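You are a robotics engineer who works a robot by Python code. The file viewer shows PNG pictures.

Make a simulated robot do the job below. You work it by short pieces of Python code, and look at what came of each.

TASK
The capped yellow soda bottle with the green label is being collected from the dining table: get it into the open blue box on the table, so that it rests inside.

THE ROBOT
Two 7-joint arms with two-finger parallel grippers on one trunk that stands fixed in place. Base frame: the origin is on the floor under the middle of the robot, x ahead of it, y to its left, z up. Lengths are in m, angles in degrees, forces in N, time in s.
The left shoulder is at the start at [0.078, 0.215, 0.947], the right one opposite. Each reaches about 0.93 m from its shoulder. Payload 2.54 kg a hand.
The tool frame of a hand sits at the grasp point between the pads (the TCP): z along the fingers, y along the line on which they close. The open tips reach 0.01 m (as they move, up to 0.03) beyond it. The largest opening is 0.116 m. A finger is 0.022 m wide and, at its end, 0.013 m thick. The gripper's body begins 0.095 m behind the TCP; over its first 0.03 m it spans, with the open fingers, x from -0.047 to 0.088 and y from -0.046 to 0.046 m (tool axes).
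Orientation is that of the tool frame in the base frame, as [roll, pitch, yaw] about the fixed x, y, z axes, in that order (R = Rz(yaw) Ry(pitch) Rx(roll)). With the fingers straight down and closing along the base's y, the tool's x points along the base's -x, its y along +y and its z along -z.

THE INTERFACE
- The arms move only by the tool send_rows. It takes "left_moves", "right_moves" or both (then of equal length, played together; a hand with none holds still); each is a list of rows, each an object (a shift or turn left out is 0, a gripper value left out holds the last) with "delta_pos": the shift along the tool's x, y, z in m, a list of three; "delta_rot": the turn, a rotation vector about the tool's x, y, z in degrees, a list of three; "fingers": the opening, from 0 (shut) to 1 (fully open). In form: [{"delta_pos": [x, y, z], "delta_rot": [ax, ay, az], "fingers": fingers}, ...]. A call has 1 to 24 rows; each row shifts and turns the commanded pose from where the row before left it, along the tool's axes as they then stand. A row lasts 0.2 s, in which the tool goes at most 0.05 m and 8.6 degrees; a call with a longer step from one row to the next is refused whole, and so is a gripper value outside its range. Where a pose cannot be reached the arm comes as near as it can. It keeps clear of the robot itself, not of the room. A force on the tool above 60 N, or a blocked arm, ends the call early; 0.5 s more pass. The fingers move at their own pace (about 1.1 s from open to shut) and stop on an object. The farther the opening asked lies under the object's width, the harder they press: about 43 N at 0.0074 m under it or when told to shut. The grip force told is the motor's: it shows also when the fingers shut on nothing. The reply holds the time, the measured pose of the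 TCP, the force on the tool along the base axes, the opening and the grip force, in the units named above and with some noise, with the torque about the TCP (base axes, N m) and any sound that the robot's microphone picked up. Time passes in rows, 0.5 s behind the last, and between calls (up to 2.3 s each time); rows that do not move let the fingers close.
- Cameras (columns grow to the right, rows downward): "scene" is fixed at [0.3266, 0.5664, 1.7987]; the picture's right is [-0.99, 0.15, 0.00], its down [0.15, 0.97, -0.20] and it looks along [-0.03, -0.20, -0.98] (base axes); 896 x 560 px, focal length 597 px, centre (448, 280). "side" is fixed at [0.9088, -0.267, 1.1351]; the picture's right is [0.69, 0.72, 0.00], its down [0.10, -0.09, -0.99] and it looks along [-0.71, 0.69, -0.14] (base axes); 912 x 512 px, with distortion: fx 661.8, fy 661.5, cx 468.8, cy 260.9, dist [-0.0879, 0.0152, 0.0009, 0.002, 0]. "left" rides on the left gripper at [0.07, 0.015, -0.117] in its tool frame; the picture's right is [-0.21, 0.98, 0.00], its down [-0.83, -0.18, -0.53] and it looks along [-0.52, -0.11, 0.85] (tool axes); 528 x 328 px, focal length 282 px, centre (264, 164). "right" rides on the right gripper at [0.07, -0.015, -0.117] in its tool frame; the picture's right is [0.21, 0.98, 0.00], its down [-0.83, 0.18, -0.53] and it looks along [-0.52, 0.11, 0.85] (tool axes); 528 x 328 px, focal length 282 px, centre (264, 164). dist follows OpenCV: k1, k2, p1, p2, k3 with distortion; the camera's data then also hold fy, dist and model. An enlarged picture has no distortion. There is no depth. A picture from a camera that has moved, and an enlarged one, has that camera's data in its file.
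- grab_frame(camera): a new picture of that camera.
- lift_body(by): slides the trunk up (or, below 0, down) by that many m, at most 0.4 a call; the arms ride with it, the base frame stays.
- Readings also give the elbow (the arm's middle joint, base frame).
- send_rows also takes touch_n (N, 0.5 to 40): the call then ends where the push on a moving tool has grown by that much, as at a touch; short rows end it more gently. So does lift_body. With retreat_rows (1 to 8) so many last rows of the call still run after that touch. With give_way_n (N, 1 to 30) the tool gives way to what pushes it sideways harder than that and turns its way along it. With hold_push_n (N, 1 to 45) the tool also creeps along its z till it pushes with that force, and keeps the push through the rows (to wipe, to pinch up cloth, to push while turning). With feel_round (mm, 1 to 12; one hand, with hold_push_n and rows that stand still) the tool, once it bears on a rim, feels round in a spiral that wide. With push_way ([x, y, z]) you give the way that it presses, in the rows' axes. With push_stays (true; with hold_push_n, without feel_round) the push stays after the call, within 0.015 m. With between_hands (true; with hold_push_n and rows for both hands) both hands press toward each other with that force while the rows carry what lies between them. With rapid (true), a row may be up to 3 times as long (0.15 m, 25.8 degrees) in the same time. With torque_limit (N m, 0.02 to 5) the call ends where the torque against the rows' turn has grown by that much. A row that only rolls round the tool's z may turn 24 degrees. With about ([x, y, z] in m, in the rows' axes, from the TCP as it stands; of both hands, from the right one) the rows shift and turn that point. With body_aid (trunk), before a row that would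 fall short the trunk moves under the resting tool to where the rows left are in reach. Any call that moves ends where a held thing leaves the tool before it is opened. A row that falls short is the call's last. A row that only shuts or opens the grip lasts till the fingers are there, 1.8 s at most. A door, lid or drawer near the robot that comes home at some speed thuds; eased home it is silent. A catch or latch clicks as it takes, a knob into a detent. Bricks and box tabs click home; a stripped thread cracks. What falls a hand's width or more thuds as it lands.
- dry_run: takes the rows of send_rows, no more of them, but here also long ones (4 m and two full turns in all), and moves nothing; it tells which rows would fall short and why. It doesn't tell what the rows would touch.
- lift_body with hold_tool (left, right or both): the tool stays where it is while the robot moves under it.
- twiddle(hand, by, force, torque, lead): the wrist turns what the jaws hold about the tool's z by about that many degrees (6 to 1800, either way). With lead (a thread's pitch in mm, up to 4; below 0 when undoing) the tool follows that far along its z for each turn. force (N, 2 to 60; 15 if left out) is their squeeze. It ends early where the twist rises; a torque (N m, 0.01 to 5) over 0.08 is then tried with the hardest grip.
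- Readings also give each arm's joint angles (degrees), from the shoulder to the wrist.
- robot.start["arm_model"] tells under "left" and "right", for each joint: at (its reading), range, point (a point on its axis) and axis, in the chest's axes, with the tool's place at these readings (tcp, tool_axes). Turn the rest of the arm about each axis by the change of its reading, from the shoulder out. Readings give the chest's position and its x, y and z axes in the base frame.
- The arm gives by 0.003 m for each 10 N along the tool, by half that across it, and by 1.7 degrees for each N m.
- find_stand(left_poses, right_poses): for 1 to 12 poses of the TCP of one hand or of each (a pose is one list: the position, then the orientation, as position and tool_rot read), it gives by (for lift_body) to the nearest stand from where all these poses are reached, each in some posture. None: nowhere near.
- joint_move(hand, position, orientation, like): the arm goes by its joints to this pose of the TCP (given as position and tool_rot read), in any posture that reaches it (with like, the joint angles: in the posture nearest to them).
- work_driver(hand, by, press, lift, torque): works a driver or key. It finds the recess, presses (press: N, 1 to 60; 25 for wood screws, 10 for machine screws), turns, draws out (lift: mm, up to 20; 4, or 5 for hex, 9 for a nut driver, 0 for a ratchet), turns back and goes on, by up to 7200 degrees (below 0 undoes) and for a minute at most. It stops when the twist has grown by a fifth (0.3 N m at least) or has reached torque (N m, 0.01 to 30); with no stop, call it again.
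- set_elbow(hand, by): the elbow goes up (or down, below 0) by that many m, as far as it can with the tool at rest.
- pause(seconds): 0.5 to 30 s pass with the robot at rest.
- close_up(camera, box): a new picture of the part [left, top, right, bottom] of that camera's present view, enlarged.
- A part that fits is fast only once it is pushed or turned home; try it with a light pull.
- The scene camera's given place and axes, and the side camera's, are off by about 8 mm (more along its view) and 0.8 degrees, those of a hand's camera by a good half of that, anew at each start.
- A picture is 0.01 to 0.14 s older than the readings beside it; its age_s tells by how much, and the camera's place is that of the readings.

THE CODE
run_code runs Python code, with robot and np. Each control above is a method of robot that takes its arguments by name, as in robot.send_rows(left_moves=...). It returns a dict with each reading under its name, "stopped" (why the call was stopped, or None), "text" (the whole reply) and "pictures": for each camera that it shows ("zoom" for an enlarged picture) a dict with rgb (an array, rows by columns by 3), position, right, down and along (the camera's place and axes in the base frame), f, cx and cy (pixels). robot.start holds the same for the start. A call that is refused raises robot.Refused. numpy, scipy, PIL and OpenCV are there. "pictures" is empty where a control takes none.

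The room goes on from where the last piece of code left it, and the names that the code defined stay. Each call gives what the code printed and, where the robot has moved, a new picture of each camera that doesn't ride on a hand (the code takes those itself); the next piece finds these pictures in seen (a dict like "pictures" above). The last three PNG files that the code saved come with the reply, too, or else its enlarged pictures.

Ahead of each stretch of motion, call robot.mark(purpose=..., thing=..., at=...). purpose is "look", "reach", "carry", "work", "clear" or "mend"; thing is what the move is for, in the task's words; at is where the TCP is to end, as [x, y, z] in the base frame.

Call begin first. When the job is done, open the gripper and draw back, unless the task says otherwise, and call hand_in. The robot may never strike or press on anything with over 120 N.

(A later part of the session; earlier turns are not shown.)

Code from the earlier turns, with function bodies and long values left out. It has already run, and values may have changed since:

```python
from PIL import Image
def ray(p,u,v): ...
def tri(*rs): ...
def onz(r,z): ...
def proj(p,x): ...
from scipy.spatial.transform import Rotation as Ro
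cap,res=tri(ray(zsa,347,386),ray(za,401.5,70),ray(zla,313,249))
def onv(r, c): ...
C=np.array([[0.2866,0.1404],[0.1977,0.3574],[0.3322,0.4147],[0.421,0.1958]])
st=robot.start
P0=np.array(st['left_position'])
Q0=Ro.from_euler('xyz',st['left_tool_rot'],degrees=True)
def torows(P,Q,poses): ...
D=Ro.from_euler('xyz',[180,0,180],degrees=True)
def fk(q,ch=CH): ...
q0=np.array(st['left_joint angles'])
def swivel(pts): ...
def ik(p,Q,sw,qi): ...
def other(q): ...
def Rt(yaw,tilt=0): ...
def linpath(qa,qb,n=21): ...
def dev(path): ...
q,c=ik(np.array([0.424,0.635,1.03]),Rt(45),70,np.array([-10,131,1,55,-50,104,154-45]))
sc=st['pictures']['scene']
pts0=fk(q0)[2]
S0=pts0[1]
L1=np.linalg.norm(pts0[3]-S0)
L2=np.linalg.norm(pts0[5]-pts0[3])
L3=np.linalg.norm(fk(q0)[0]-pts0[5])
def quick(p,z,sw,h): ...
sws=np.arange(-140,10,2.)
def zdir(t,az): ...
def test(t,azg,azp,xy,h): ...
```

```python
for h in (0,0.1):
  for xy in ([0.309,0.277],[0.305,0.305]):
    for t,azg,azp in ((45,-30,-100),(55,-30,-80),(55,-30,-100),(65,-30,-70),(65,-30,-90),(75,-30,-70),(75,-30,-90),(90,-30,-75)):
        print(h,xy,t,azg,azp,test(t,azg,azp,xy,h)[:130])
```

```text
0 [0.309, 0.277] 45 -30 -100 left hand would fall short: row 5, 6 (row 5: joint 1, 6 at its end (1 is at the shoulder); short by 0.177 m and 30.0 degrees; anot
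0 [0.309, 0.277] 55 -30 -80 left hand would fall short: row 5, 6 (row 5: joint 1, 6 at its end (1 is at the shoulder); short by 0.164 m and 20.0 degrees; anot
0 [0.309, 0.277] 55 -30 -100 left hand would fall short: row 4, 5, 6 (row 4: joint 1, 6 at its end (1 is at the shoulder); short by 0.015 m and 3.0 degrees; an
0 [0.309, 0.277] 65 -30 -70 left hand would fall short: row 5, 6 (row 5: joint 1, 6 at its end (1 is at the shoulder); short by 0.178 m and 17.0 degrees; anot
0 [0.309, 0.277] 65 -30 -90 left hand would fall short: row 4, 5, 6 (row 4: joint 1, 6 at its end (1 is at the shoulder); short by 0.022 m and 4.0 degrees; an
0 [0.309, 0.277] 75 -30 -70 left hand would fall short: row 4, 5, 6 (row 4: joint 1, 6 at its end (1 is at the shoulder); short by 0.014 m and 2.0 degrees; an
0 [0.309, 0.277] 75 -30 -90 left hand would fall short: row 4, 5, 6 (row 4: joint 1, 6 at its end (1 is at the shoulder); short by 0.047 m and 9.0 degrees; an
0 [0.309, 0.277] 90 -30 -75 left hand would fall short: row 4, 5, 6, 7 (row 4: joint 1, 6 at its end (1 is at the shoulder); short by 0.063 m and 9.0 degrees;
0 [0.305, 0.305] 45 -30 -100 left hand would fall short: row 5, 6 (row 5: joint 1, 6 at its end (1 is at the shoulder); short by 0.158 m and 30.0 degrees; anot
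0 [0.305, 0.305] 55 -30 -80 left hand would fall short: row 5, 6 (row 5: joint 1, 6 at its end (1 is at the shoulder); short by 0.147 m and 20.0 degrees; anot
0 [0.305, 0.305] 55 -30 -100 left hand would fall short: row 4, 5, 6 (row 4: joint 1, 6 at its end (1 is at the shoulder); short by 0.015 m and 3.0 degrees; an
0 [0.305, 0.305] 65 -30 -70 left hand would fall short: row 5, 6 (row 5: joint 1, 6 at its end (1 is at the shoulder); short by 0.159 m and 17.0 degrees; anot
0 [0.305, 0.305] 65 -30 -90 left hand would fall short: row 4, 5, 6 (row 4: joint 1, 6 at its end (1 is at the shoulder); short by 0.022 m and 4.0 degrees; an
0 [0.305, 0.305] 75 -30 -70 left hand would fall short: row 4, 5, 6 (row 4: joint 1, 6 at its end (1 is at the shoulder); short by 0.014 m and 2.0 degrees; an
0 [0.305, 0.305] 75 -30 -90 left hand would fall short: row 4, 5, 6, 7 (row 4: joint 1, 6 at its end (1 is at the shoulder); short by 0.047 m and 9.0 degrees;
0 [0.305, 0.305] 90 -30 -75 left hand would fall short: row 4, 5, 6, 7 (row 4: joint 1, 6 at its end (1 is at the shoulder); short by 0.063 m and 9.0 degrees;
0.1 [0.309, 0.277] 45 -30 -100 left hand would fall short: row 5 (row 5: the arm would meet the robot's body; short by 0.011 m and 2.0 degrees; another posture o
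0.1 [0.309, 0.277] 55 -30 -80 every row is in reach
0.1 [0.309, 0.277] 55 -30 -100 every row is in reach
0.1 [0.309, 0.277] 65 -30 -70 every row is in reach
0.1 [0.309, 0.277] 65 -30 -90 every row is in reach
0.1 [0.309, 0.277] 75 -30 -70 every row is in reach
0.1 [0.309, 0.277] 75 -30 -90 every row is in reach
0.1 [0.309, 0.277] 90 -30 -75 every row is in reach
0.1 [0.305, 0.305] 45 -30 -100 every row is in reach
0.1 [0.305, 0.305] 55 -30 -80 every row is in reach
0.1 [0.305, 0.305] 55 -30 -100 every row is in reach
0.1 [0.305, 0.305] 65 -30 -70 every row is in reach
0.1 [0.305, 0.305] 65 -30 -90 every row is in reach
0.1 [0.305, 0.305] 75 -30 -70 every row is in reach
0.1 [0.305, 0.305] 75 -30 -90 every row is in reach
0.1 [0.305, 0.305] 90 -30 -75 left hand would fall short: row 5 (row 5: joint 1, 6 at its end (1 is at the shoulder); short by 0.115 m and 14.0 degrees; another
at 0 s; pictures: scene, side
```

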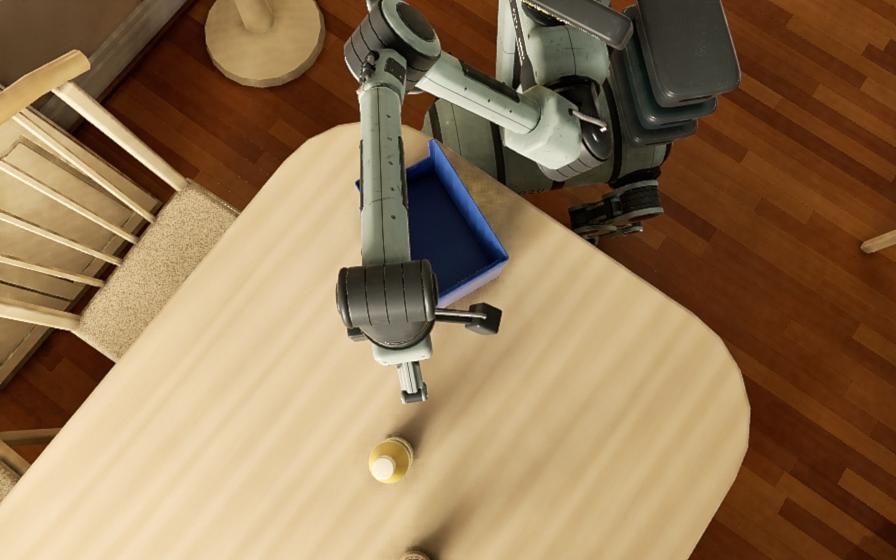

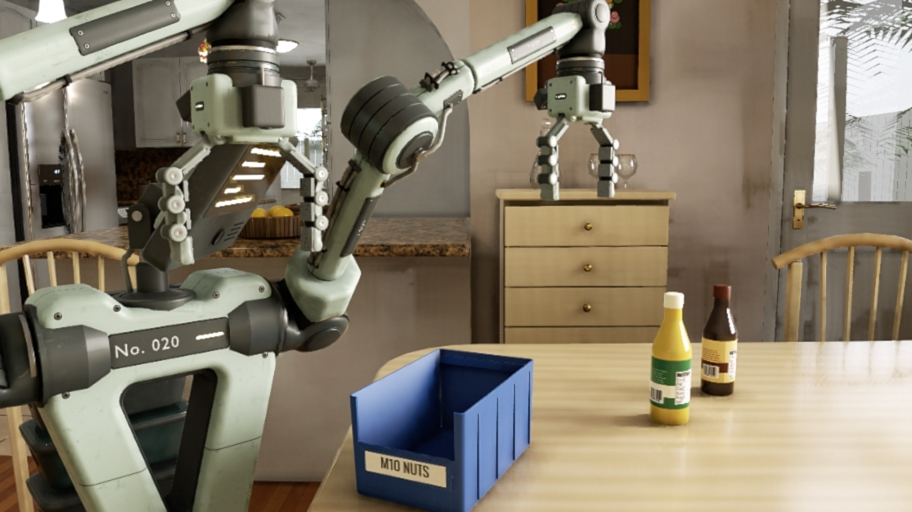

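```python
for xy,z in (([0.309,0.285],1.085),([0.32,0.35],1.09),([0.35,0.45],1.09)):
  print(xy,z)
  for t in (45,50,55,60,65):
    s=''
    for az in (-60,-70,-80,-90,-100):
        q1,q2,q4,q6,E=quick(xy+[z],zdir(t,az),sws,0.104)
        m=np.min([170-q1,q2+23,144-q4,115-q6],0);i=m.argmax();s+=f' | {az}: {m[i]:.0f} {E[i].round(2)}'
    print(t,s)
a=robot.close_up(camera='side',box=[510,60,650,210]); Image.fromarray(a['pictures']['zoom']['rgb']).save('a.png'); zf=a['pictures']['zoom']
print([proj(zf,P0+np.array(d)) for d in ([0,0,0],[0,0.058,0],[0,-0.058,0],[0,0.058,-0.01],[0,-0.058,-0.01])])
a=robot.close_up(camera='scene',box=[340,290,520,410]); Image.fromarray(a['pictures']['zoom']['rgb']).save('b.png'); zg_=a['pictures']['zoom']
print([proj(zg_,P0+np.array(d)) for d in ([0,0,0],[0,0.058,0],[0,-0.058,0],[0,0.058,-0.01],[0,-0.058,-0.01])])
```

```text
[0.309, 0.285] 1.085
45  | -60: 6 [0.17 0.12 1.37] | -70: 7 [0.18 0.13 1.38] | -80: 7 [0.18 0.15 1.38] | -90: 6 [0.18 0.17 1.38] | -100: 6 [0.17 0.18 1.39]
50  | -60: 8 [0.18 0.13 1.37] | -70: 7 [0.18 0.15 1.38] | -80: 6 [0.17 0.17 1.39] | -90: 6 [0.18 0.19 1.39] | -100: 5 [0.17 0.21 1.39]
55  | -60: 6 [0.18 0.15 1.38] | -70: 6 [0.17 0.18 1.39] | -80: 5 [0.18 0.2  1.39] | -90: 5 [0.17 0.22 1.39] | -100: 4 [0.17 0.24 1.39]
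60  | -60: 6 [0.18 0.18 1.39] | -70: 5 [0.18 0.2  1.39] | -80: 5 [0.17 0.22 1.39] | -90: 4 [0.17 0.24 1.39] | -100: 4 [0.17 0.26 1.39]
65  | -60: 5 [0.17 0.2  1.39] | -70: 5 [0.17 0.22 1.39] | -80: 4 [0.16 0.25 1.39] | -90: 4 [0.16 0.27 1.39] | -100: 3 [0.15 0.3  1.38]
[0.32, 0.35] 1.09
45  | -60: 9 [0.19 0.18 1.38] | -70: 8 [0.19 0.2  1.38] | -80: 8 [0.18 0.22 1.39] | -90: 6 [0.18 0.24 1.39] | -100: 6 [0.17 0.25 1.39]
50  | -60: 8 [0.19 0.2  1.38] | -70: 7 [0.18 0.22 1.39] | -80: 6 [0.18 0.24 1.39] | -90: 5 [0.17 0.26 1.39] | -100: 4 [0.17 0.28 1.38]
55  | -60: 7 [0.18 0.22 1.39] | -70: 6 [0.18 0.24 1.39] | -80: 5 [0.17 0.26 1.39] | -90: 4 [0.16 0.29 1.38] | -100: 3 [0.16 0.31 1.38]
60  | -60: 6 [0.18 0.24 1.39] | -70: 5 [0.17 0.26 1.39] | -80: 4 [0.17 0.28 1.38] | -90: 3 [0.16 0.31 1.38] | -100: 2 [0.15 0.33 1.37]
65  | -60: 5 [0.17 0.26 1.39] | -70: 4 [0.17 0.28 1.38] | -80: 3 [0.16 0.31 1.38] | -90: 2 [0.15 0.33 1.37] | -100: 1 [0.15 0.36 1.36]
[0.35, 0.45] 1.09
45  | -60: 10 [0.2  0.28 1.37] | -70: 9 [0.19 0.3  1.37] | -80: 7 [0.17 0.33 1.37] | -90: 5 [0.17 0.35 1.36] | -100: 3 [0.16 0.37 1.35]
50  | -60: 9 [0.19 0.3  1.37] | -70: 7 [0.18 0.32 1.37] | -80: 6 [0.17 0.35 1.36] | -90: 4 [0.15 0.37 1.35] | -100: -0 [0.17 0.38 1.35]
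55  | -60: 8 [0.18 0.32 1.37] | -70: 6 [0.17 0.34 1.37] | -80: 4 [0.16 0.37 1.36] | -90: 1 [0.15 0.39 1.34] | -100: -3 [0.17 0.4  1.34]
60  | -60: 7 [0.17 0.33 1.37] | -70: 4 [0.16 0.36 1.36] | -80: 3 [0.15 0.39 1.35] | -90: -2 [0.16 0.4  1.34] | -100: -7 [0.18 0.41 1.33]
65  | -60: 5 [0.17 0.35 1.36] | -70: 4 [0.15 0.38 1.35] | -80: 1 [0.14 0.41 1.34] | -90: -4 [0.16 0.41 1.33] | -100: -10 [0.18 0.42 1.32]
[(np.float64(457.5), np.float64(429.2)), (np.float64(539.4), np.float64(427.2)), (np.float64(368.1), np.float64(431.4)), (np.float64(538.8), np.float64(450.8)), (np.float64(367.7), np.float64(457.1))]
[(np.float64(352.0), np.float64(195.1)), (np.float64(385.0), np.float64(431.6)), (np.float64(320.0), np.float64(-33.5)), (np.float64(387.1), np.float64(433.0)), (np.float64(323.0), np.float64(-25.7))]
at 0 s; pictures: a.png, b.png
```

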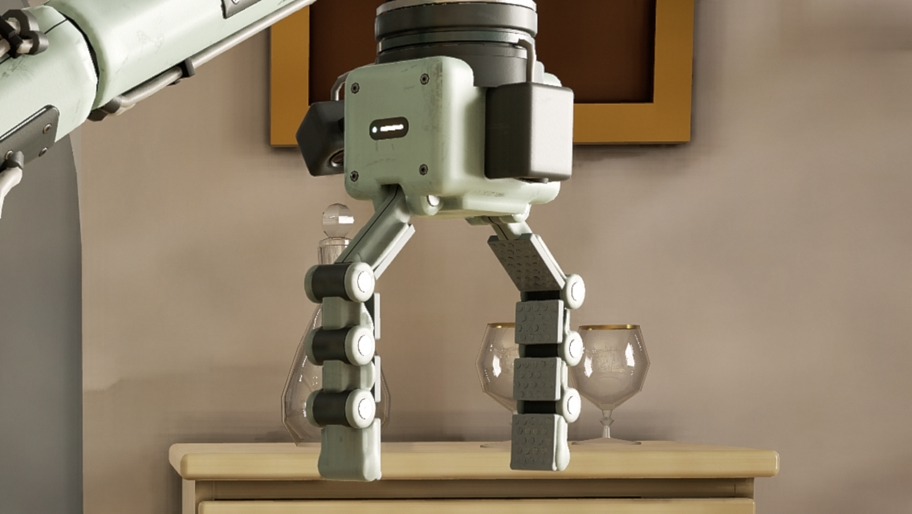

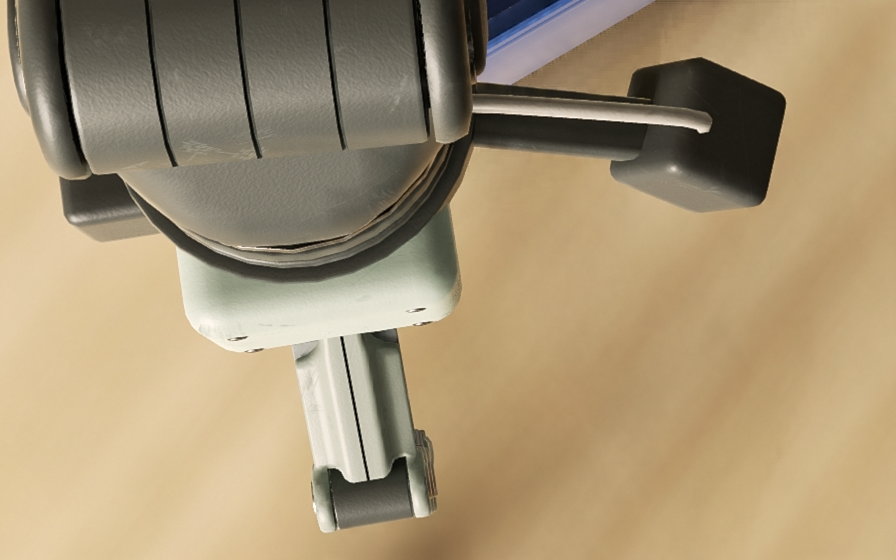

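```python
def test2(t,azg,azp,xy,h,zo=1.088):
    G=Rt(azg,t);Pq=Rt(azp,t)
    g=np.array([0.423,0.635,0.938]);zg=G.as_matrix()[:,2];zp=Pq.as_matrix()[:,2]
    pl=np.array(xy+[0.94-h])
    way=[(g-0.07*zg,G,None),(g,G,None),(g+[0,0,0.1-h+0.001],G,None)]
    for s in np.linspace(0,1,9)[1:]:
        p=g+(pl-g)*s;p[2]=min(zo,1.038+s*0.15)-h;way.append((p,Rt(azg+(azp-azg)*s,t),None))
    way+=[(pl,Pq,None),(pl-0.1*zp,Pq,None)]
    return robot.dry_run(left_moves=torows(P0,Q0,way))['text']
for h in (0.1,0.08,0.06):
  for xy in ([0.307,0.29],):
    for t,azg,azp in ((50,-15,-75),(50,-15,-90),(55,-15,-65),(55,-15,-75),(55,-15,-90),(60,-15,-65),(60,-15,-75),(60,-15,-90)):
        print(h,xy,t,azg,azp,test2(t,azg,azp,xy,h)[:150])
```

```text
0.1 [0.307, 0.29] 50 -15 -75 every row is in reach
0.1 [0.307, 0.29] 50 -15 -90 every row is in reach
0.1 [0.307, 0.29] 55 -15 -65 left hand would fall short: row 11 (row 11: the arm would meet the robot's body; short by 0.008 m and 1.0 degrees; another posture of the arm reaches 
0.1 [0.307, 0.29] 55 -15 -75 every row is in reach
0.1 [0.307, 0.29] 55 -15 -90 every row is in reach
0.1 [0.307, 0.29] 60 -15 -65 every row is in reach
0.1 [0.307, 0.29] 60 -15 -75 every row is in reach
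0.1 [0.307, 0.29] 60 -15 -90 every row is in reach
0.08 [0.307, 0.29] 50 -15 -75 left hand would fall short: row 11 (row 11: the arm would meet the robot's body; short by 0.018 m and 3.0 degrees; another posture of the arm reaches 
0.08 [0.307, 0.29] 50 -15 -90 every row is in reach
0.08 [0.307, 0.29] 55 -15 -65 left hand would fall short: row 11 (row 11: the arm would meet the robot's body; short by 0.011 m and 2.0 degrees; another posture of the arm reaches 
0.08 [0.307, 0.29] 55 -15 -75 every row is in reach
0.08 [0.307, 0.29] 55 -15 -90 every row is in reach
0.08 [0.307, 0.29] 60 -15 -65 every row is in reach
0.08 [0.307, 0.29] 60 -15 -75 every row is in reach
0.08 [0.307, 0.29] 60 -15 -90 every row is in reach
0.06 [0.307, 0.29] 50 -15 -75 left hand would fall short: row 11 (row 11: the arm would meet the robot's body; short by 0.031 m and 5.0 degrees; another posture of the arm reaches 
0.06 [0.307, 0.29] 50 -15 -90 left hand would fall short: row 11 (row 11: the arm would meet the robot's body; short by 0.012 m and 3.0 degrees; another posture of the arm reaches 
0.06 [0.307, 0.29] 55 -15 -65 left hand would fall short: row 11 (row 11: the arm would meet the robot's body; short by 0.033 m and 5.0 degrees; another posture of the arm reaches 
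0.06 [0.307, 0.29] 55 -15 -75 left hand would fall short: row 11 (row 11: the arm would meet the robot's body; short by 0.022 m and 4.0 degrees; another posture of the arm reaches 
0.06 [0.307, 0.29] 55 -15 -90 every row is in reach
0.06 [0.307, 0.29] 60 -15 -65 left hand would fall short: row 11 (row 11: the arm would meet the robot's body; short by 0.021 m and 3.0 degrees; another posture of the arm reaches 
0.06 [0.307, 0.29] 60 -15 -75 left hand would fall short: row 11 (row 11: the arm would meet the robot's body; short by 0.006 m and 1.0 degrees; another posture of the arm reaches 
0.06 [0.307, 0.29] 60 -15 -90 every row is in reach
at 0 s; pictures: scene, side
```

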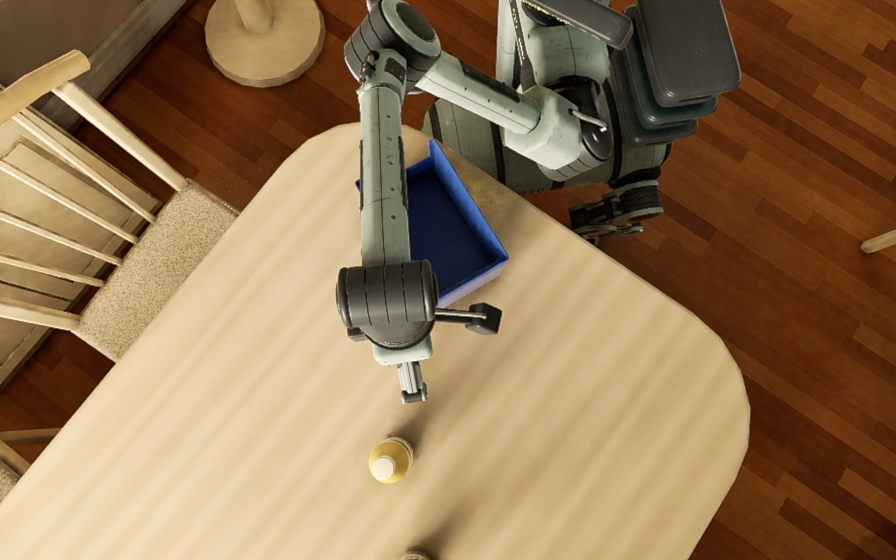

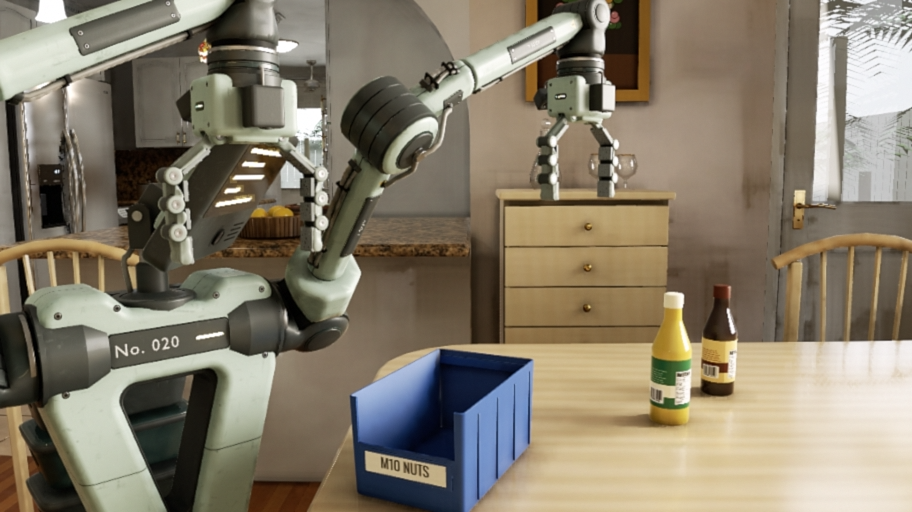

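```python
def ease(n):
    w=np.minimum(np.minimum(np.arange(n)+0.6,n-np.arange(n)-0.4),2.6);return np.cumsum(w)/w.sum()
def slerp(A,B,s): return A*Ro.from_rotvec((A.inv()*B).as_rotvec()*s)
cur={'P':P0.copy(),'Q':Q0}
def go(poses,dry=True,**kw):
    rows=torows(cur['P'],cur['Q'],poses)
    if dry:
        t=robot.dry_run(left_moves=rows)['text']
        if 'every row is in reach' not in t: print('DRY:',t);return None
    r=robot.send_rows(left_moves=rows,**kw);print(r['text']);upd(r);return r
def upd(r):
    cur['P']=np.array(r['left_position']);cur['Q']=Ro.from_euler('xyz',r['left_tool_rot'],degrees=True)
G=Rt(-20,55);g=np.array([0.423,0.635,0.938]);zg=G.as_matrix()[:,2]
pre=g-0.08*zg
robot.mark(purpose='reach',thing='capped yellow soda bottle with the green label',at=[float(x) for x in g])
r=go([(P0+(pre-P0)*s,slerp(Q0,G,s),1-0.38*s) for s in ease(10)])
L1p=robot.grab_frame(camera='left')['pictures']['left'];Image.fromarray(L1p['rgb']).resize((1584,984),Image.LANCZOS).save('a.png')
print(pre,np.array(proj(L1p,cap))*3,np.array(proj(L1p,cur['P']))*3)
```

```text
clock: 2.5
left_position: [0.361, 0.6557, 0.9837]
left_tool_rot: [-179.6, 55.0, 160.3]
left_contact_force: [-0.8, 0.2, 1.1]
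left_torque: [0.02, -0.04, 0.01]
left_finger_gap: 0.0732
left_finger_force: 0.2
left_joint angles: [157.6, 28.3, 94.5, 82.3, 70.4, 96.2, 59.6]
left_elbow: [0.194, 0.3966, 1.2203]
right_position: [0.3338, 0.0052, 1.0757]
right_tool_rot: [179.9, 0.0, -180.0]
right_contact_force: [0.9, 0.6, 0.2]
right_torque: [-0.01, 0.02, 0.03]
right_finger_gap: 0.116
right_finger_force: 0.2
right_joint angles: [126.2, 16.3, -66.5, 94.6, -48.2, 115.2, -84.3]
right_elbow: [0.3503, -0.298, 1.1563]
left joints allow a turn about the tool's z of: [230.0, -110.0]
trunk travel left (down, up): [-0.183, 0.106]
chest position: [0.0479, 0.0008, 0.9468]
chest axes: [[1.0, 0.0001, 0.0], [-0.0001, 1.0, 0.0002], [0.0, -0.0002, 1.0]]
[0.361 0.657 0.984] [812.7 366. ] [790.8 476.1]
at 2 s; pictures: scene, side, a.png
```

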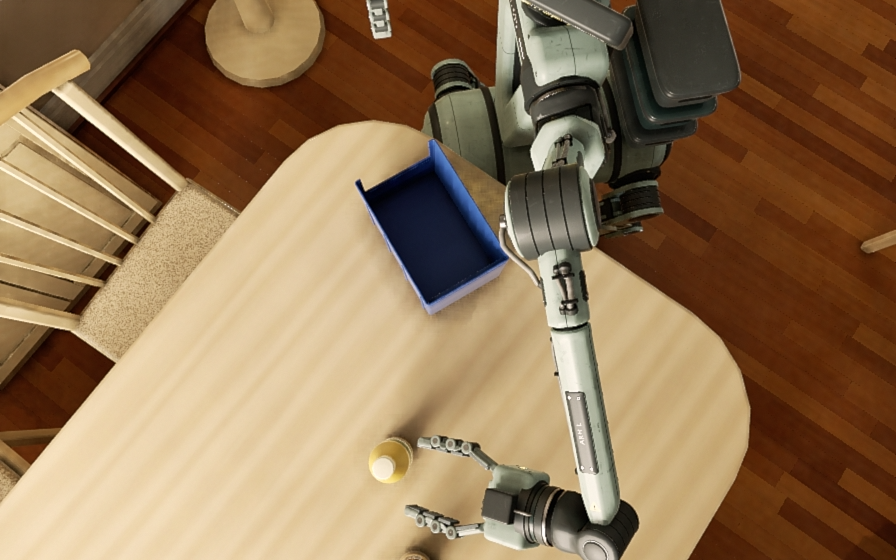

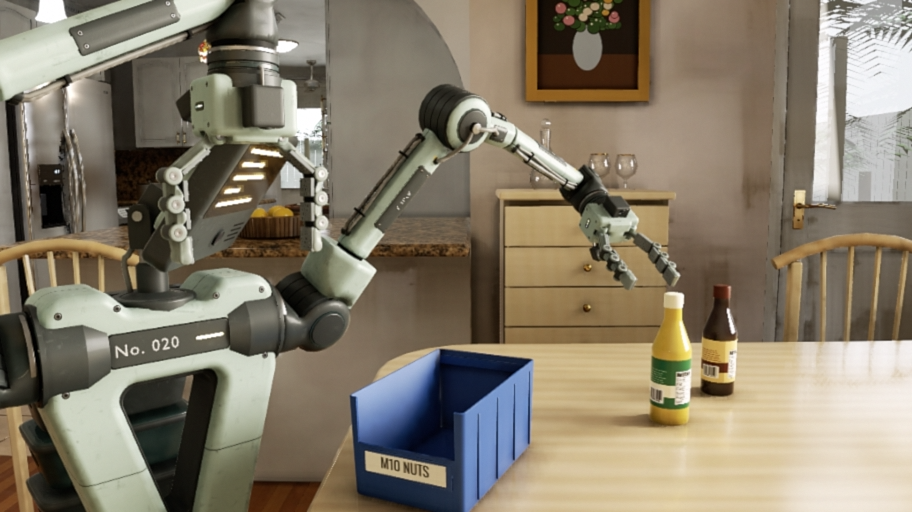

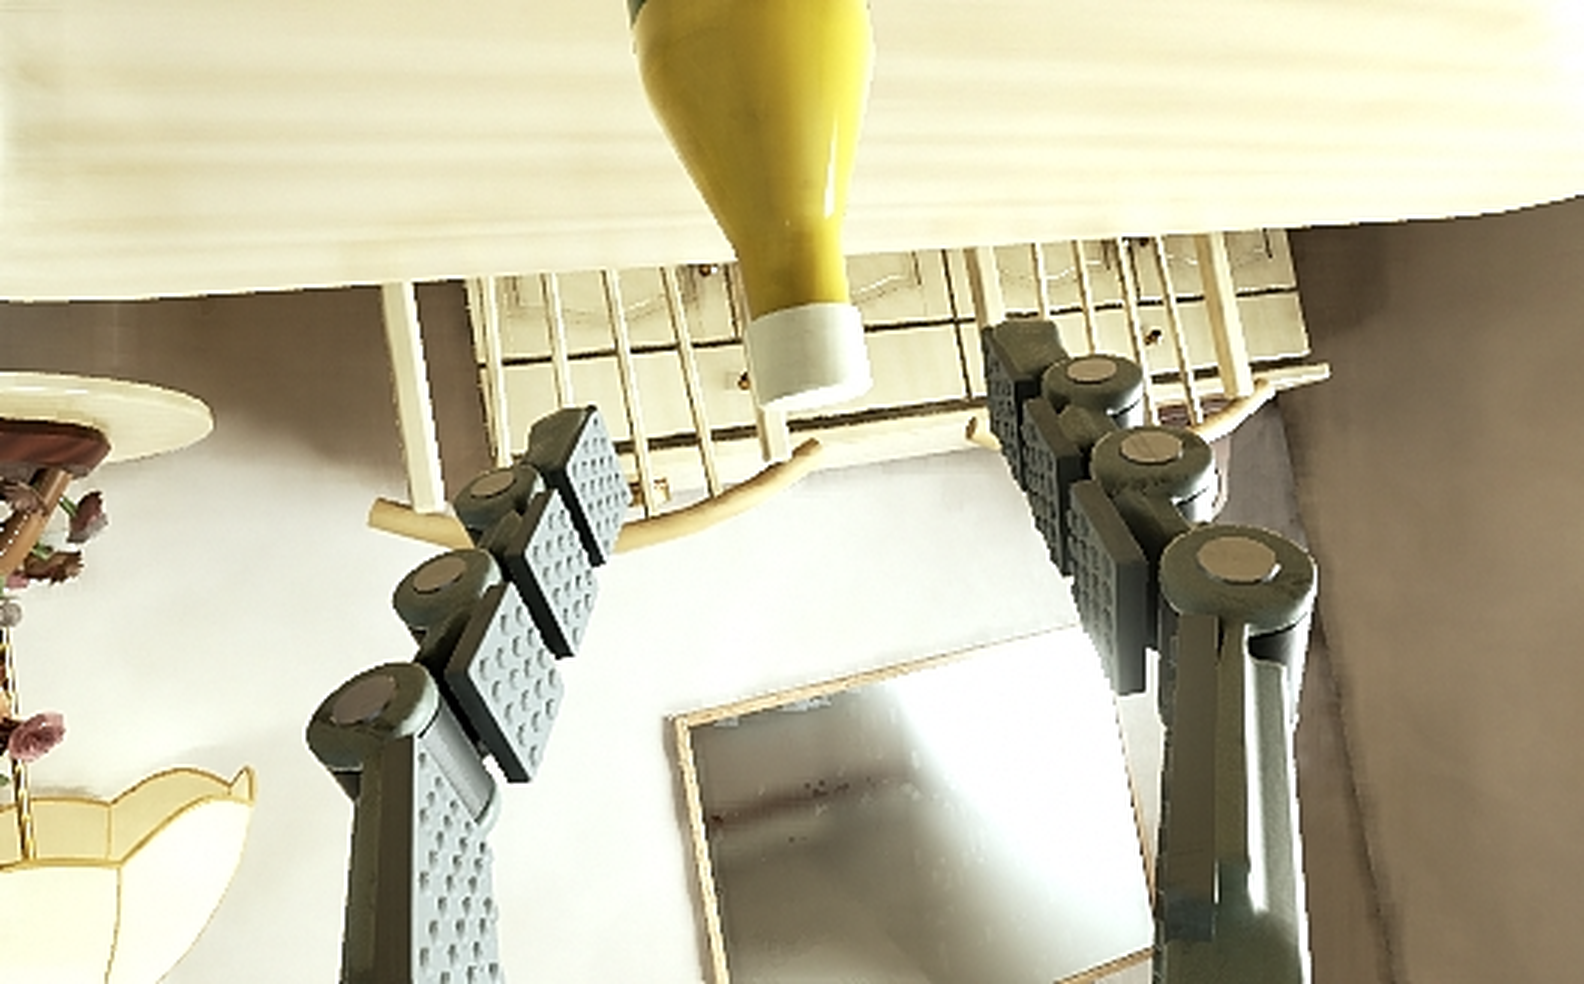

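```python
from PIL import ImageDraw
def draw(p,pts,name):
    im=Image.fromarray(p['rgb']);d=ImageDraw.Draw(im)
    for x in pts:
        u,v=proj(p,x);d.ellipse([u-2,v-2,u+2,v+2],fill=(255,0,0))
    im.save(name);print(name,[tuple(map(float,proj(p,x))) for x in pts])
def tp(x): return cur['P']+cur['Q'].apply(x)
pts=[tp([-0.011,s*0.0366,z]) for s in (-1,1) for z in (0,0.02)]+[cap]
z1=robot.close_up(camera='scene',box=[350,425,510,535])['pictures']['zoom'];draw(z1,pts,'a.png')
z2=robot.close_up(camera='side',box=[580,235,730,335])['pictures']['zoom'];draw(z2,pts+[tp([0.011,0.0366,0.02])],'b.png')
z3=robot.close_up(camera='scene',box=[290,125,610,325])['pictures']['zoom'];draw(z3,[list(c)+[0.877] for c in C]+[[0.307,0.29,0.755]],'c.png')
for s in (-1,1):
    print([np.array(proj(L1p,tp([x,s*0.0366,z])))*3 for x in (0.011,-0.011) for z in (0,0.02,0.025)])
```

```text
a.png [(463.2, 119.1), (402.5, 102.8), (404.3, 415.4), (343.4, 394.3), (216.7, 210.3)]
b.png [(332.3, 145.5), (365.2, 190.2), (522.3, 133.3), (556.7, 176.5), (563.3, 297.4), (526.3, 227.9)]
c.png [(400.7, 44.0), (611.6, 374.5), (391.5, 508.5), (186.3, 164.1), (407.8, 344.0)]
[array([555.3, 460.8]), array([581.4, 405.6]), array([587.1, 393.6]), array([600.6, 567. ]), array([620.4, 504.6]), array([624.6, 491.1])]
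[array([1010.4,  371.4]), array([985.2, 323.4]), array([979.8, 312.9]), array([1021.2,  491.1]), array([996.6, 433.8]), array([991.2, 421.2])]
at 2 s; pictures: a.png, b.png, c.png
```

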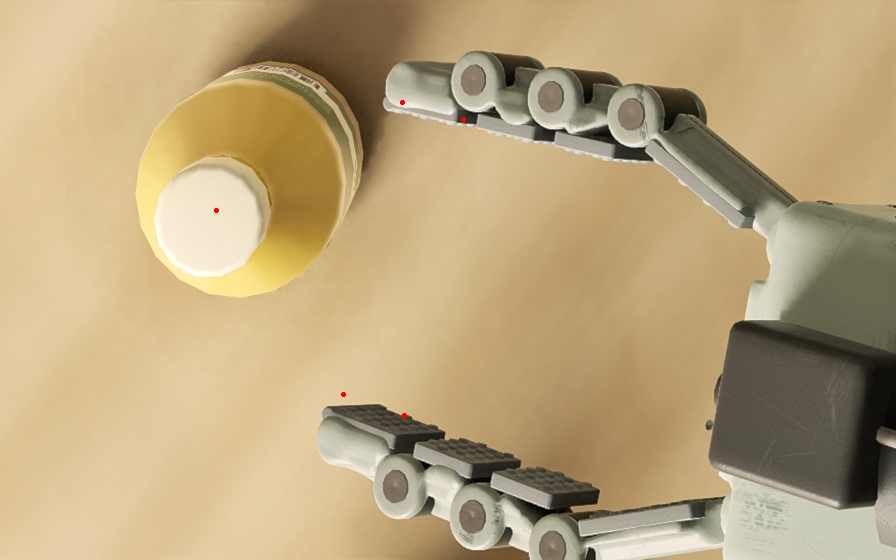

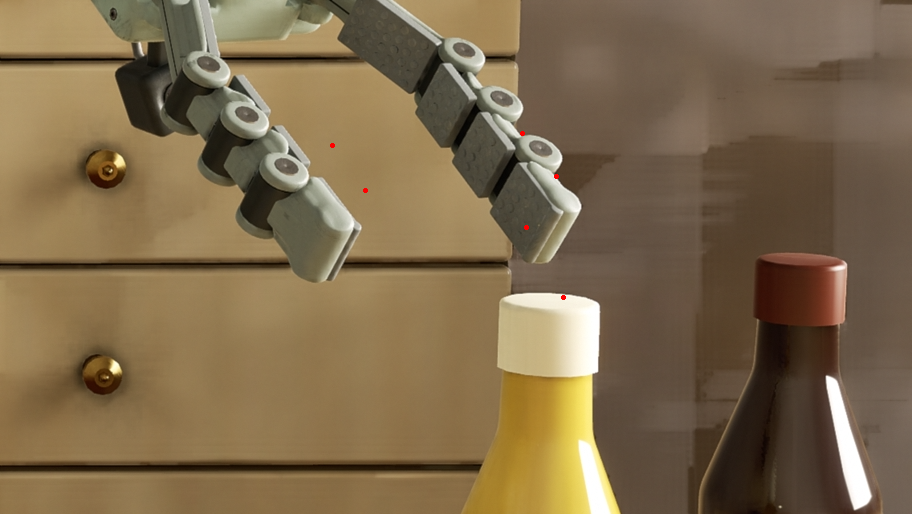

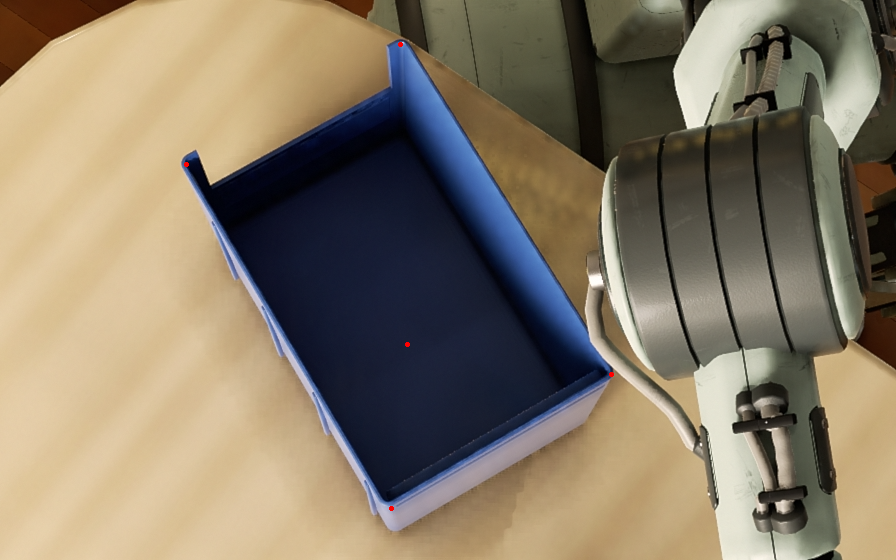

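```python
for tz in (0.021,0.024):
    A_=tp([-0.011,-0.0366,tz]);B_=tp([-0.011,0.0366,tz]);A2=tp([0.011,-0.0366,tz]);B2=tp([0.011,0.0366,tz])
    o1=(np.array([383,107])-proj(z1,A_)+np.array([326,408])-proj(z1,B_))/2
    o2=(np.array([362,226])-proj(z2,A_)+np.array([559,211])-proj(z2,B_)+np.array([524,260])-proj(z2,B2))/3
    o3=(np.array([595,406])/3-proj(L1p,A2)+np.array([630,497])/3-proj(L1p,A_)+2*(np.array([983,328])/3-proj(L1p,B2)))/4
    r1=ray(z1,*(np.array([209,218])-o1));r2=ray(z2,*(np.array([549,300])-o2));r3=ray(L1p,*(np.array([815,395])/3-o3))
    c2,res=tri(r1,r2,r3);print(tz,o1,o2,o3,c2,res,tri(r1,r2)[0], cur['Q'].inv().apply(c2-cur['P']))
```

```text
0.021 [-15.45   9.9 ] [-2.733 31.933] [1.617 0.942] [0.421 0.634 0.961] [0.0005, 0.0009, 0.0009] [0.421 0.634 0.962] [-0.018  0.001  0.065]
0.024 [-6.5  12.65] [-7.867 25.267] [1.667 3.267] [0.423 0.634 0.959] [0.0006, 0.0012, 0.0012] [0.423 0.633 0.96 ] [-0.017  0.001  0.068]
at 2 s; pictures: none, as the robot has not moved
```

```python
cap=np.array([0.422,0.634,0.960])
g=np.array([0.422,0.634,0.940])-0.013*zg
robot.mark(purpose='reach',thing='capped yellow soda bottle with the green label',at=[float(x) for x in g])
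Pa,Qa=cur['P'].copy(),cur['Q']
r=go([(Pa+(g-Pa)*s,slerp(Qa,G,s),0.62-0.17*s) for s in ease(5)]+[(g,G,0.0),(g,G,0.0)])
L2p=robot.grab_frame(camera='left')['pictures']['left'];Image.fromarray(L2p['rgb']).resize((1056,656),Image.LANCZOS).save('a.png')
z2=robot.close_up(camera='side',box=[600,260,780,440])['pictures']['zoom'];Image.fromarray(z2['rgb']).save('b.png')
```

```text
clock: 4.9
left_position: [0.4087, 0.6384, 0.948]
left_tool_rot: [179.5, 54.9, 159.3]
left_contact_force: [0.5, 0.4, -0.3]
left_mean force: [-0.03, -0.71, -0.14]
left_torque: [0.03, -0.04, -0.04]
left_finger_gap: 0.0276
left_finger_force: 43.1
left_joint angles: [152.4, 26.7, 101.5, 86.4, 74.7, 90.2, 57.5]
left_elbow: [0.2209, 0.3871, 1.2141]
right_position: [0.3338, 0.0053, 1.0757]
right_tool_rot: [179.9, 0.0, -180.0]
right_contact_force: [-0.1, -0.9, -0.6]
right_mean force: [0.32, 0.01, 0.54]
right_torque: [0.04, 0.0, -0.01]
right_finger_gap: 0.116
right_finger_force: 0.0
right_joint angles: [126.2, 16.3, -66.5, 94.6, -48.2, 115.2, -84.3]
right_elbow: [0.3503, -0.298, 1.1563]
left joints allow a turn about the tool's z of: [230.0, -110.0]
trunk travel left (down, up): [-0.183, 0.106]
chest position: [0.0479, 0.0009, 0.9468]
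chest axes: [[1.0, 0.0, 0.0], [0.0, 1.0, 0.0001], [0.0, -0.0001, 1.0]]
at 5 s; pictures: scene, side, a.png, b.png
```

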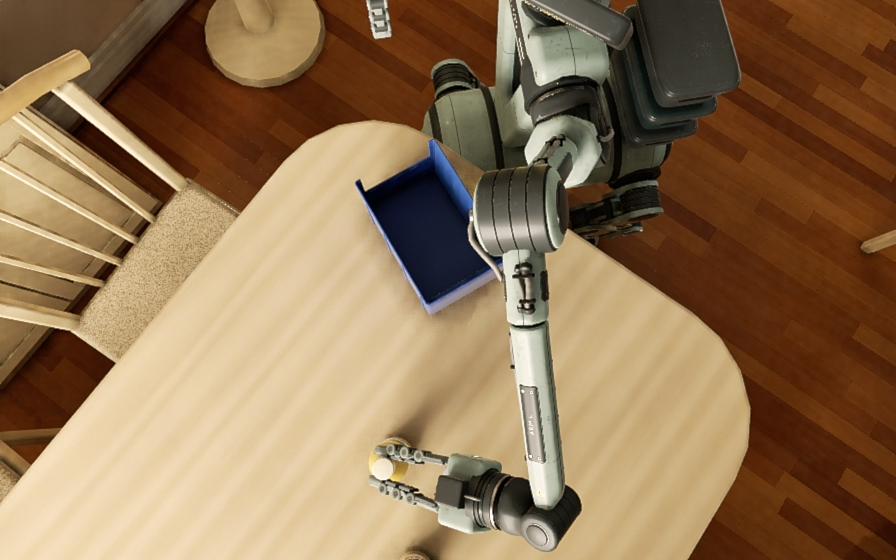

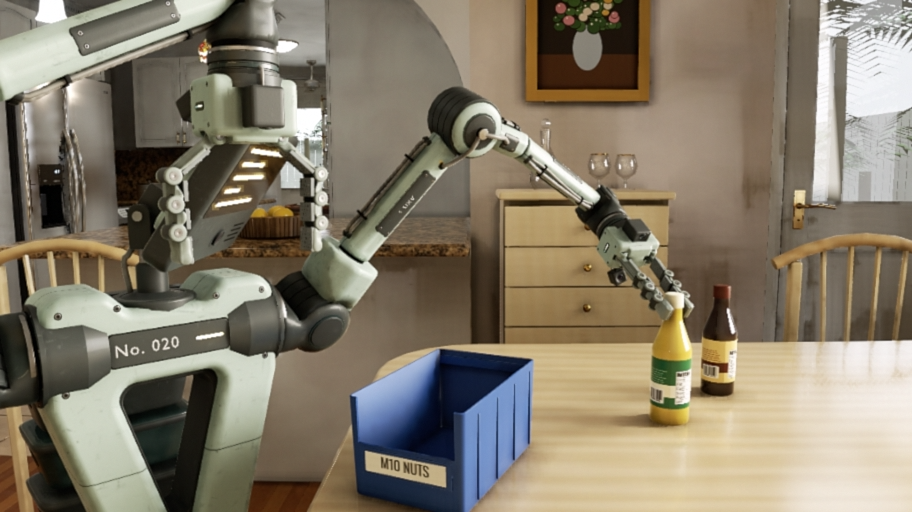

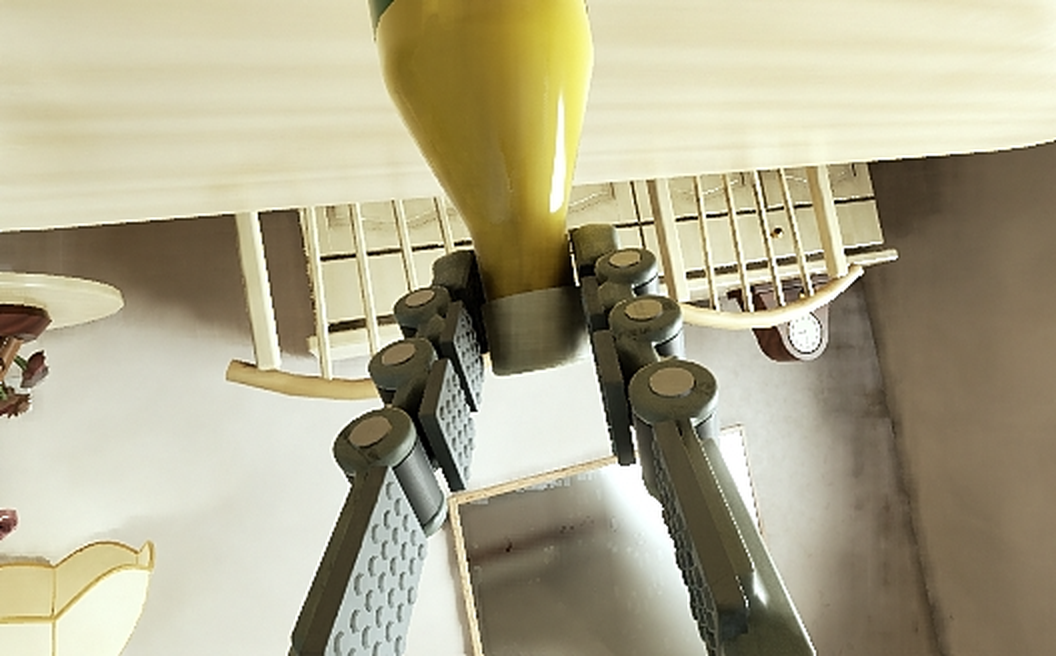

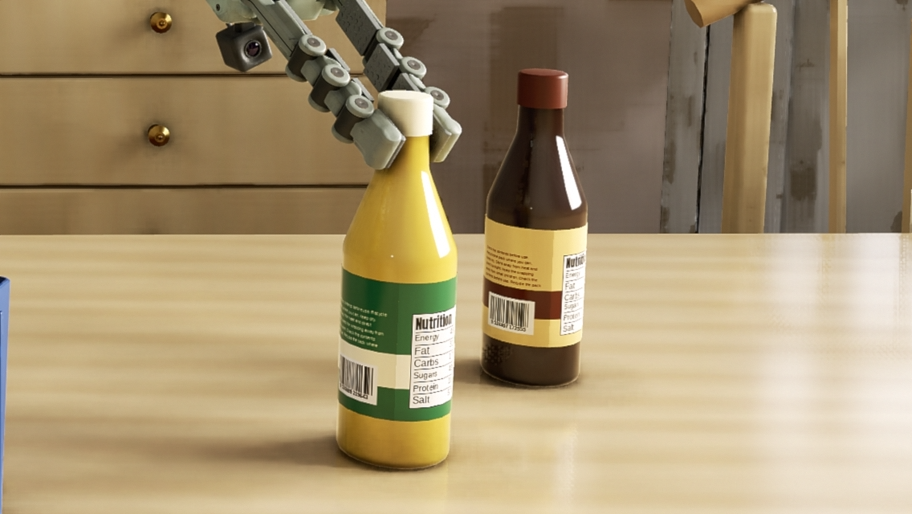

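```python
Pg,Qg=cur['P'].copy(),cur['Q']
off=np.array([0.422,0.634,0])-Pg*[1,1,0]     # bottle axis from TCP
TURN=-68
Qp=Ro.from_euler('z',TURN,degrees=True)*Qg
tgt=np.array([0.304,0.285,0])-Ro.from_euler('z',TURN,degrees=True).apply(off);tgt[2]=Pg[2]+0.003
print(tgt)
robot.mark(purpose='carry',thing='capped yellow soda bottle with the green label',at=[float(x) for x in tgt])
r=robot.lift_body(by=0.1);print(r['text']);upd(r)
Pa,Qa=cur['P'].copy(),cur['Q']
def carry(n=14):
    out=[]
    for s in ease(n):
        p=Pa+(tgt-Pa)*s
        p[2]=Pa[2]+(Pg[2]+0.152-Pa[2])*np.sin(min(s/0.45,1)*np.pi/2)
        out.append((p,slerp(Qa,Qp,s),None))
    return out
way=carry()+[(tgt,Qp,None),(tgt-0.1*Qp.as_matrix()[:,2],Qp,None)]
print(robot.dry_run(left_moves=torows(Pa,Qa,way))['text'])
z2=robot.close_up(camera='side',box=[590,200,770,380])['pictures']['zoom'];Image.fromarray(z2['rgb']).save('b.png')
```

```text
[0.303 0.299 0.951]
clock: 6.7
left_position: [0.4121, 0.6396, 1.0465]
left_tool_rot: [179.7, 54.7, 159.6]
left_contact_force: [0.5, -0.7, -5.5]
left_torque: [0.01, 0.07, -0.01]
left_finger_gap: 0.0276
left_finger_force: 42.9
left_joint angles: [152.6, 26.7, 101.7, 86.4, 74.4, 89.8, 57.7]
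left_elbow: [0.2203, 0.3887, 1.3127]
right_position: [0.3334, 0.0077, 1.1743]
right_tool_rot: [180.0, 0.0, 179.9]
right_contact_force: [-0.3, -0.6, 0.1]
right_torque: [-0.02, -0.01, -0.01]
right_finger_gap: 0.116
right_finger_force: 0.1
right_joint angles: [126.2, 16.4, -66.6, 94.8, -48.2, 115.1, -84.2]
right_elbow: [0.3487, -0.2937, 1.2531]
trunk travel left (down, up): [-0.283, 0.006]
chest position: [0.0496, 0.0008, 1.0461]
chest axes: [[1.0, 0.0, -0.0006], [0.0, 1.0, -0.0008], [0.0006, 0.0008, 1.0]]
every row is in reach
at 7 s; pictures: scene, side, b.png
```

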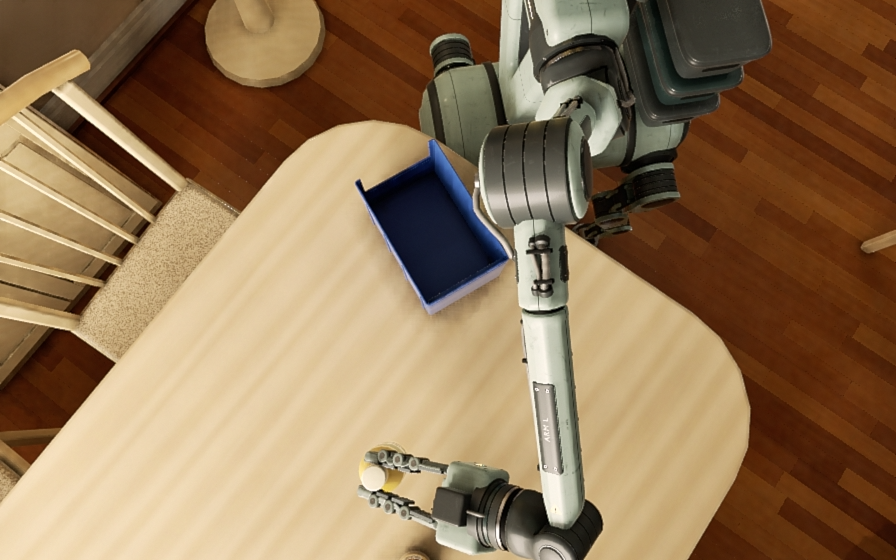

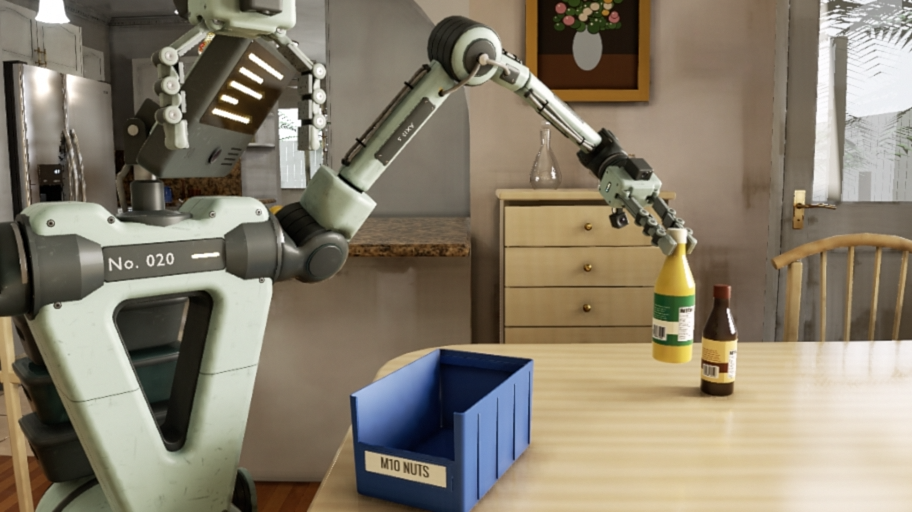

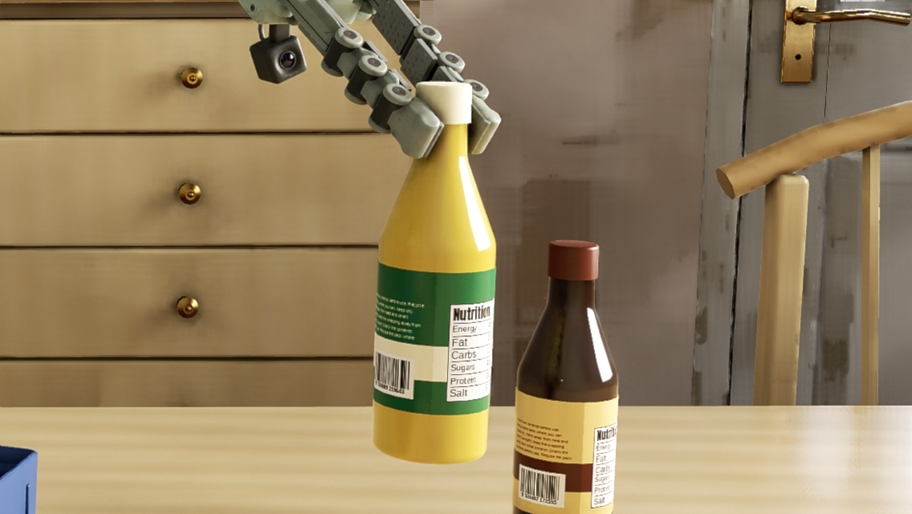

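```python
w=carry(14)
zt=w[-1][0][2];zb_=Pg[2]+0.018
dn=ease(8)
poses=[(p.copy(),q,f) for p,q,f in w]+[(w[-1][0].copy(),Qp,None) for _ in range(6)]
for i,s in enumerate(dn): poses[12+i][0][2]=zt+(zb_-zt)*s
r=go(poses)
z2=robot.close_up(camera='side',box=[330,280,560,512])['pictures']['zoom'];Image.fromarray(z2['rgb']).save('b.png')
z3=robot.close_up(camera='scene',box=[290,125,610,325])['pictures']['zoom'];Image.fromarray(z3['rgb']).save('c.png')
```

```text
clock: 11.1
left_position: [0.3041, 0.2987, 0.967]
left_tool_rot: [178.8, 55.1, 90.6]
left_contact_force: [0.1, -0.1, -4.7]
left_torque: [0.07, 0.01, 0.0]
left_finger_gap: 0.0276
left_finger_force: 43.1
left_joint angles: [151.7, 4.7, 122.2, 124.4, 42.1, 95.6, 5.9]
left_elbow: [0.2527, 0.2574, 1.3451]
right_position: [0.3331, 0.0057, 1.1755]
right_tool_rot: [179.9, 0.0, -180.0]
right_contact_force: [-0.7, -0.1, 0.4]
right_torque: [0.0, -0.04, 0.0]
right_finger_gap: 0.116
right_finger_force: 0.2
right_joint angles: [126.2, 16.4, -66.6, 94.8, -48.2, 115.1, -84.2]
right_elbow: [0.3487, -0.2937, 1.2531]
left joints allow a turn about the tool's z of: [190.0, -180.0]
trunk travel left (down, up): [-0.283, 0.006]
chest position: [0.0493, 0.0004, 1.0466]
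chest axes: [[1.0, 0.0, -0.0002], [0.0, 1.0, -0.0003], [0.0002, 0.0003, 1.0]]
at 11 s; pictures: scene, side, b.png, c.png
```

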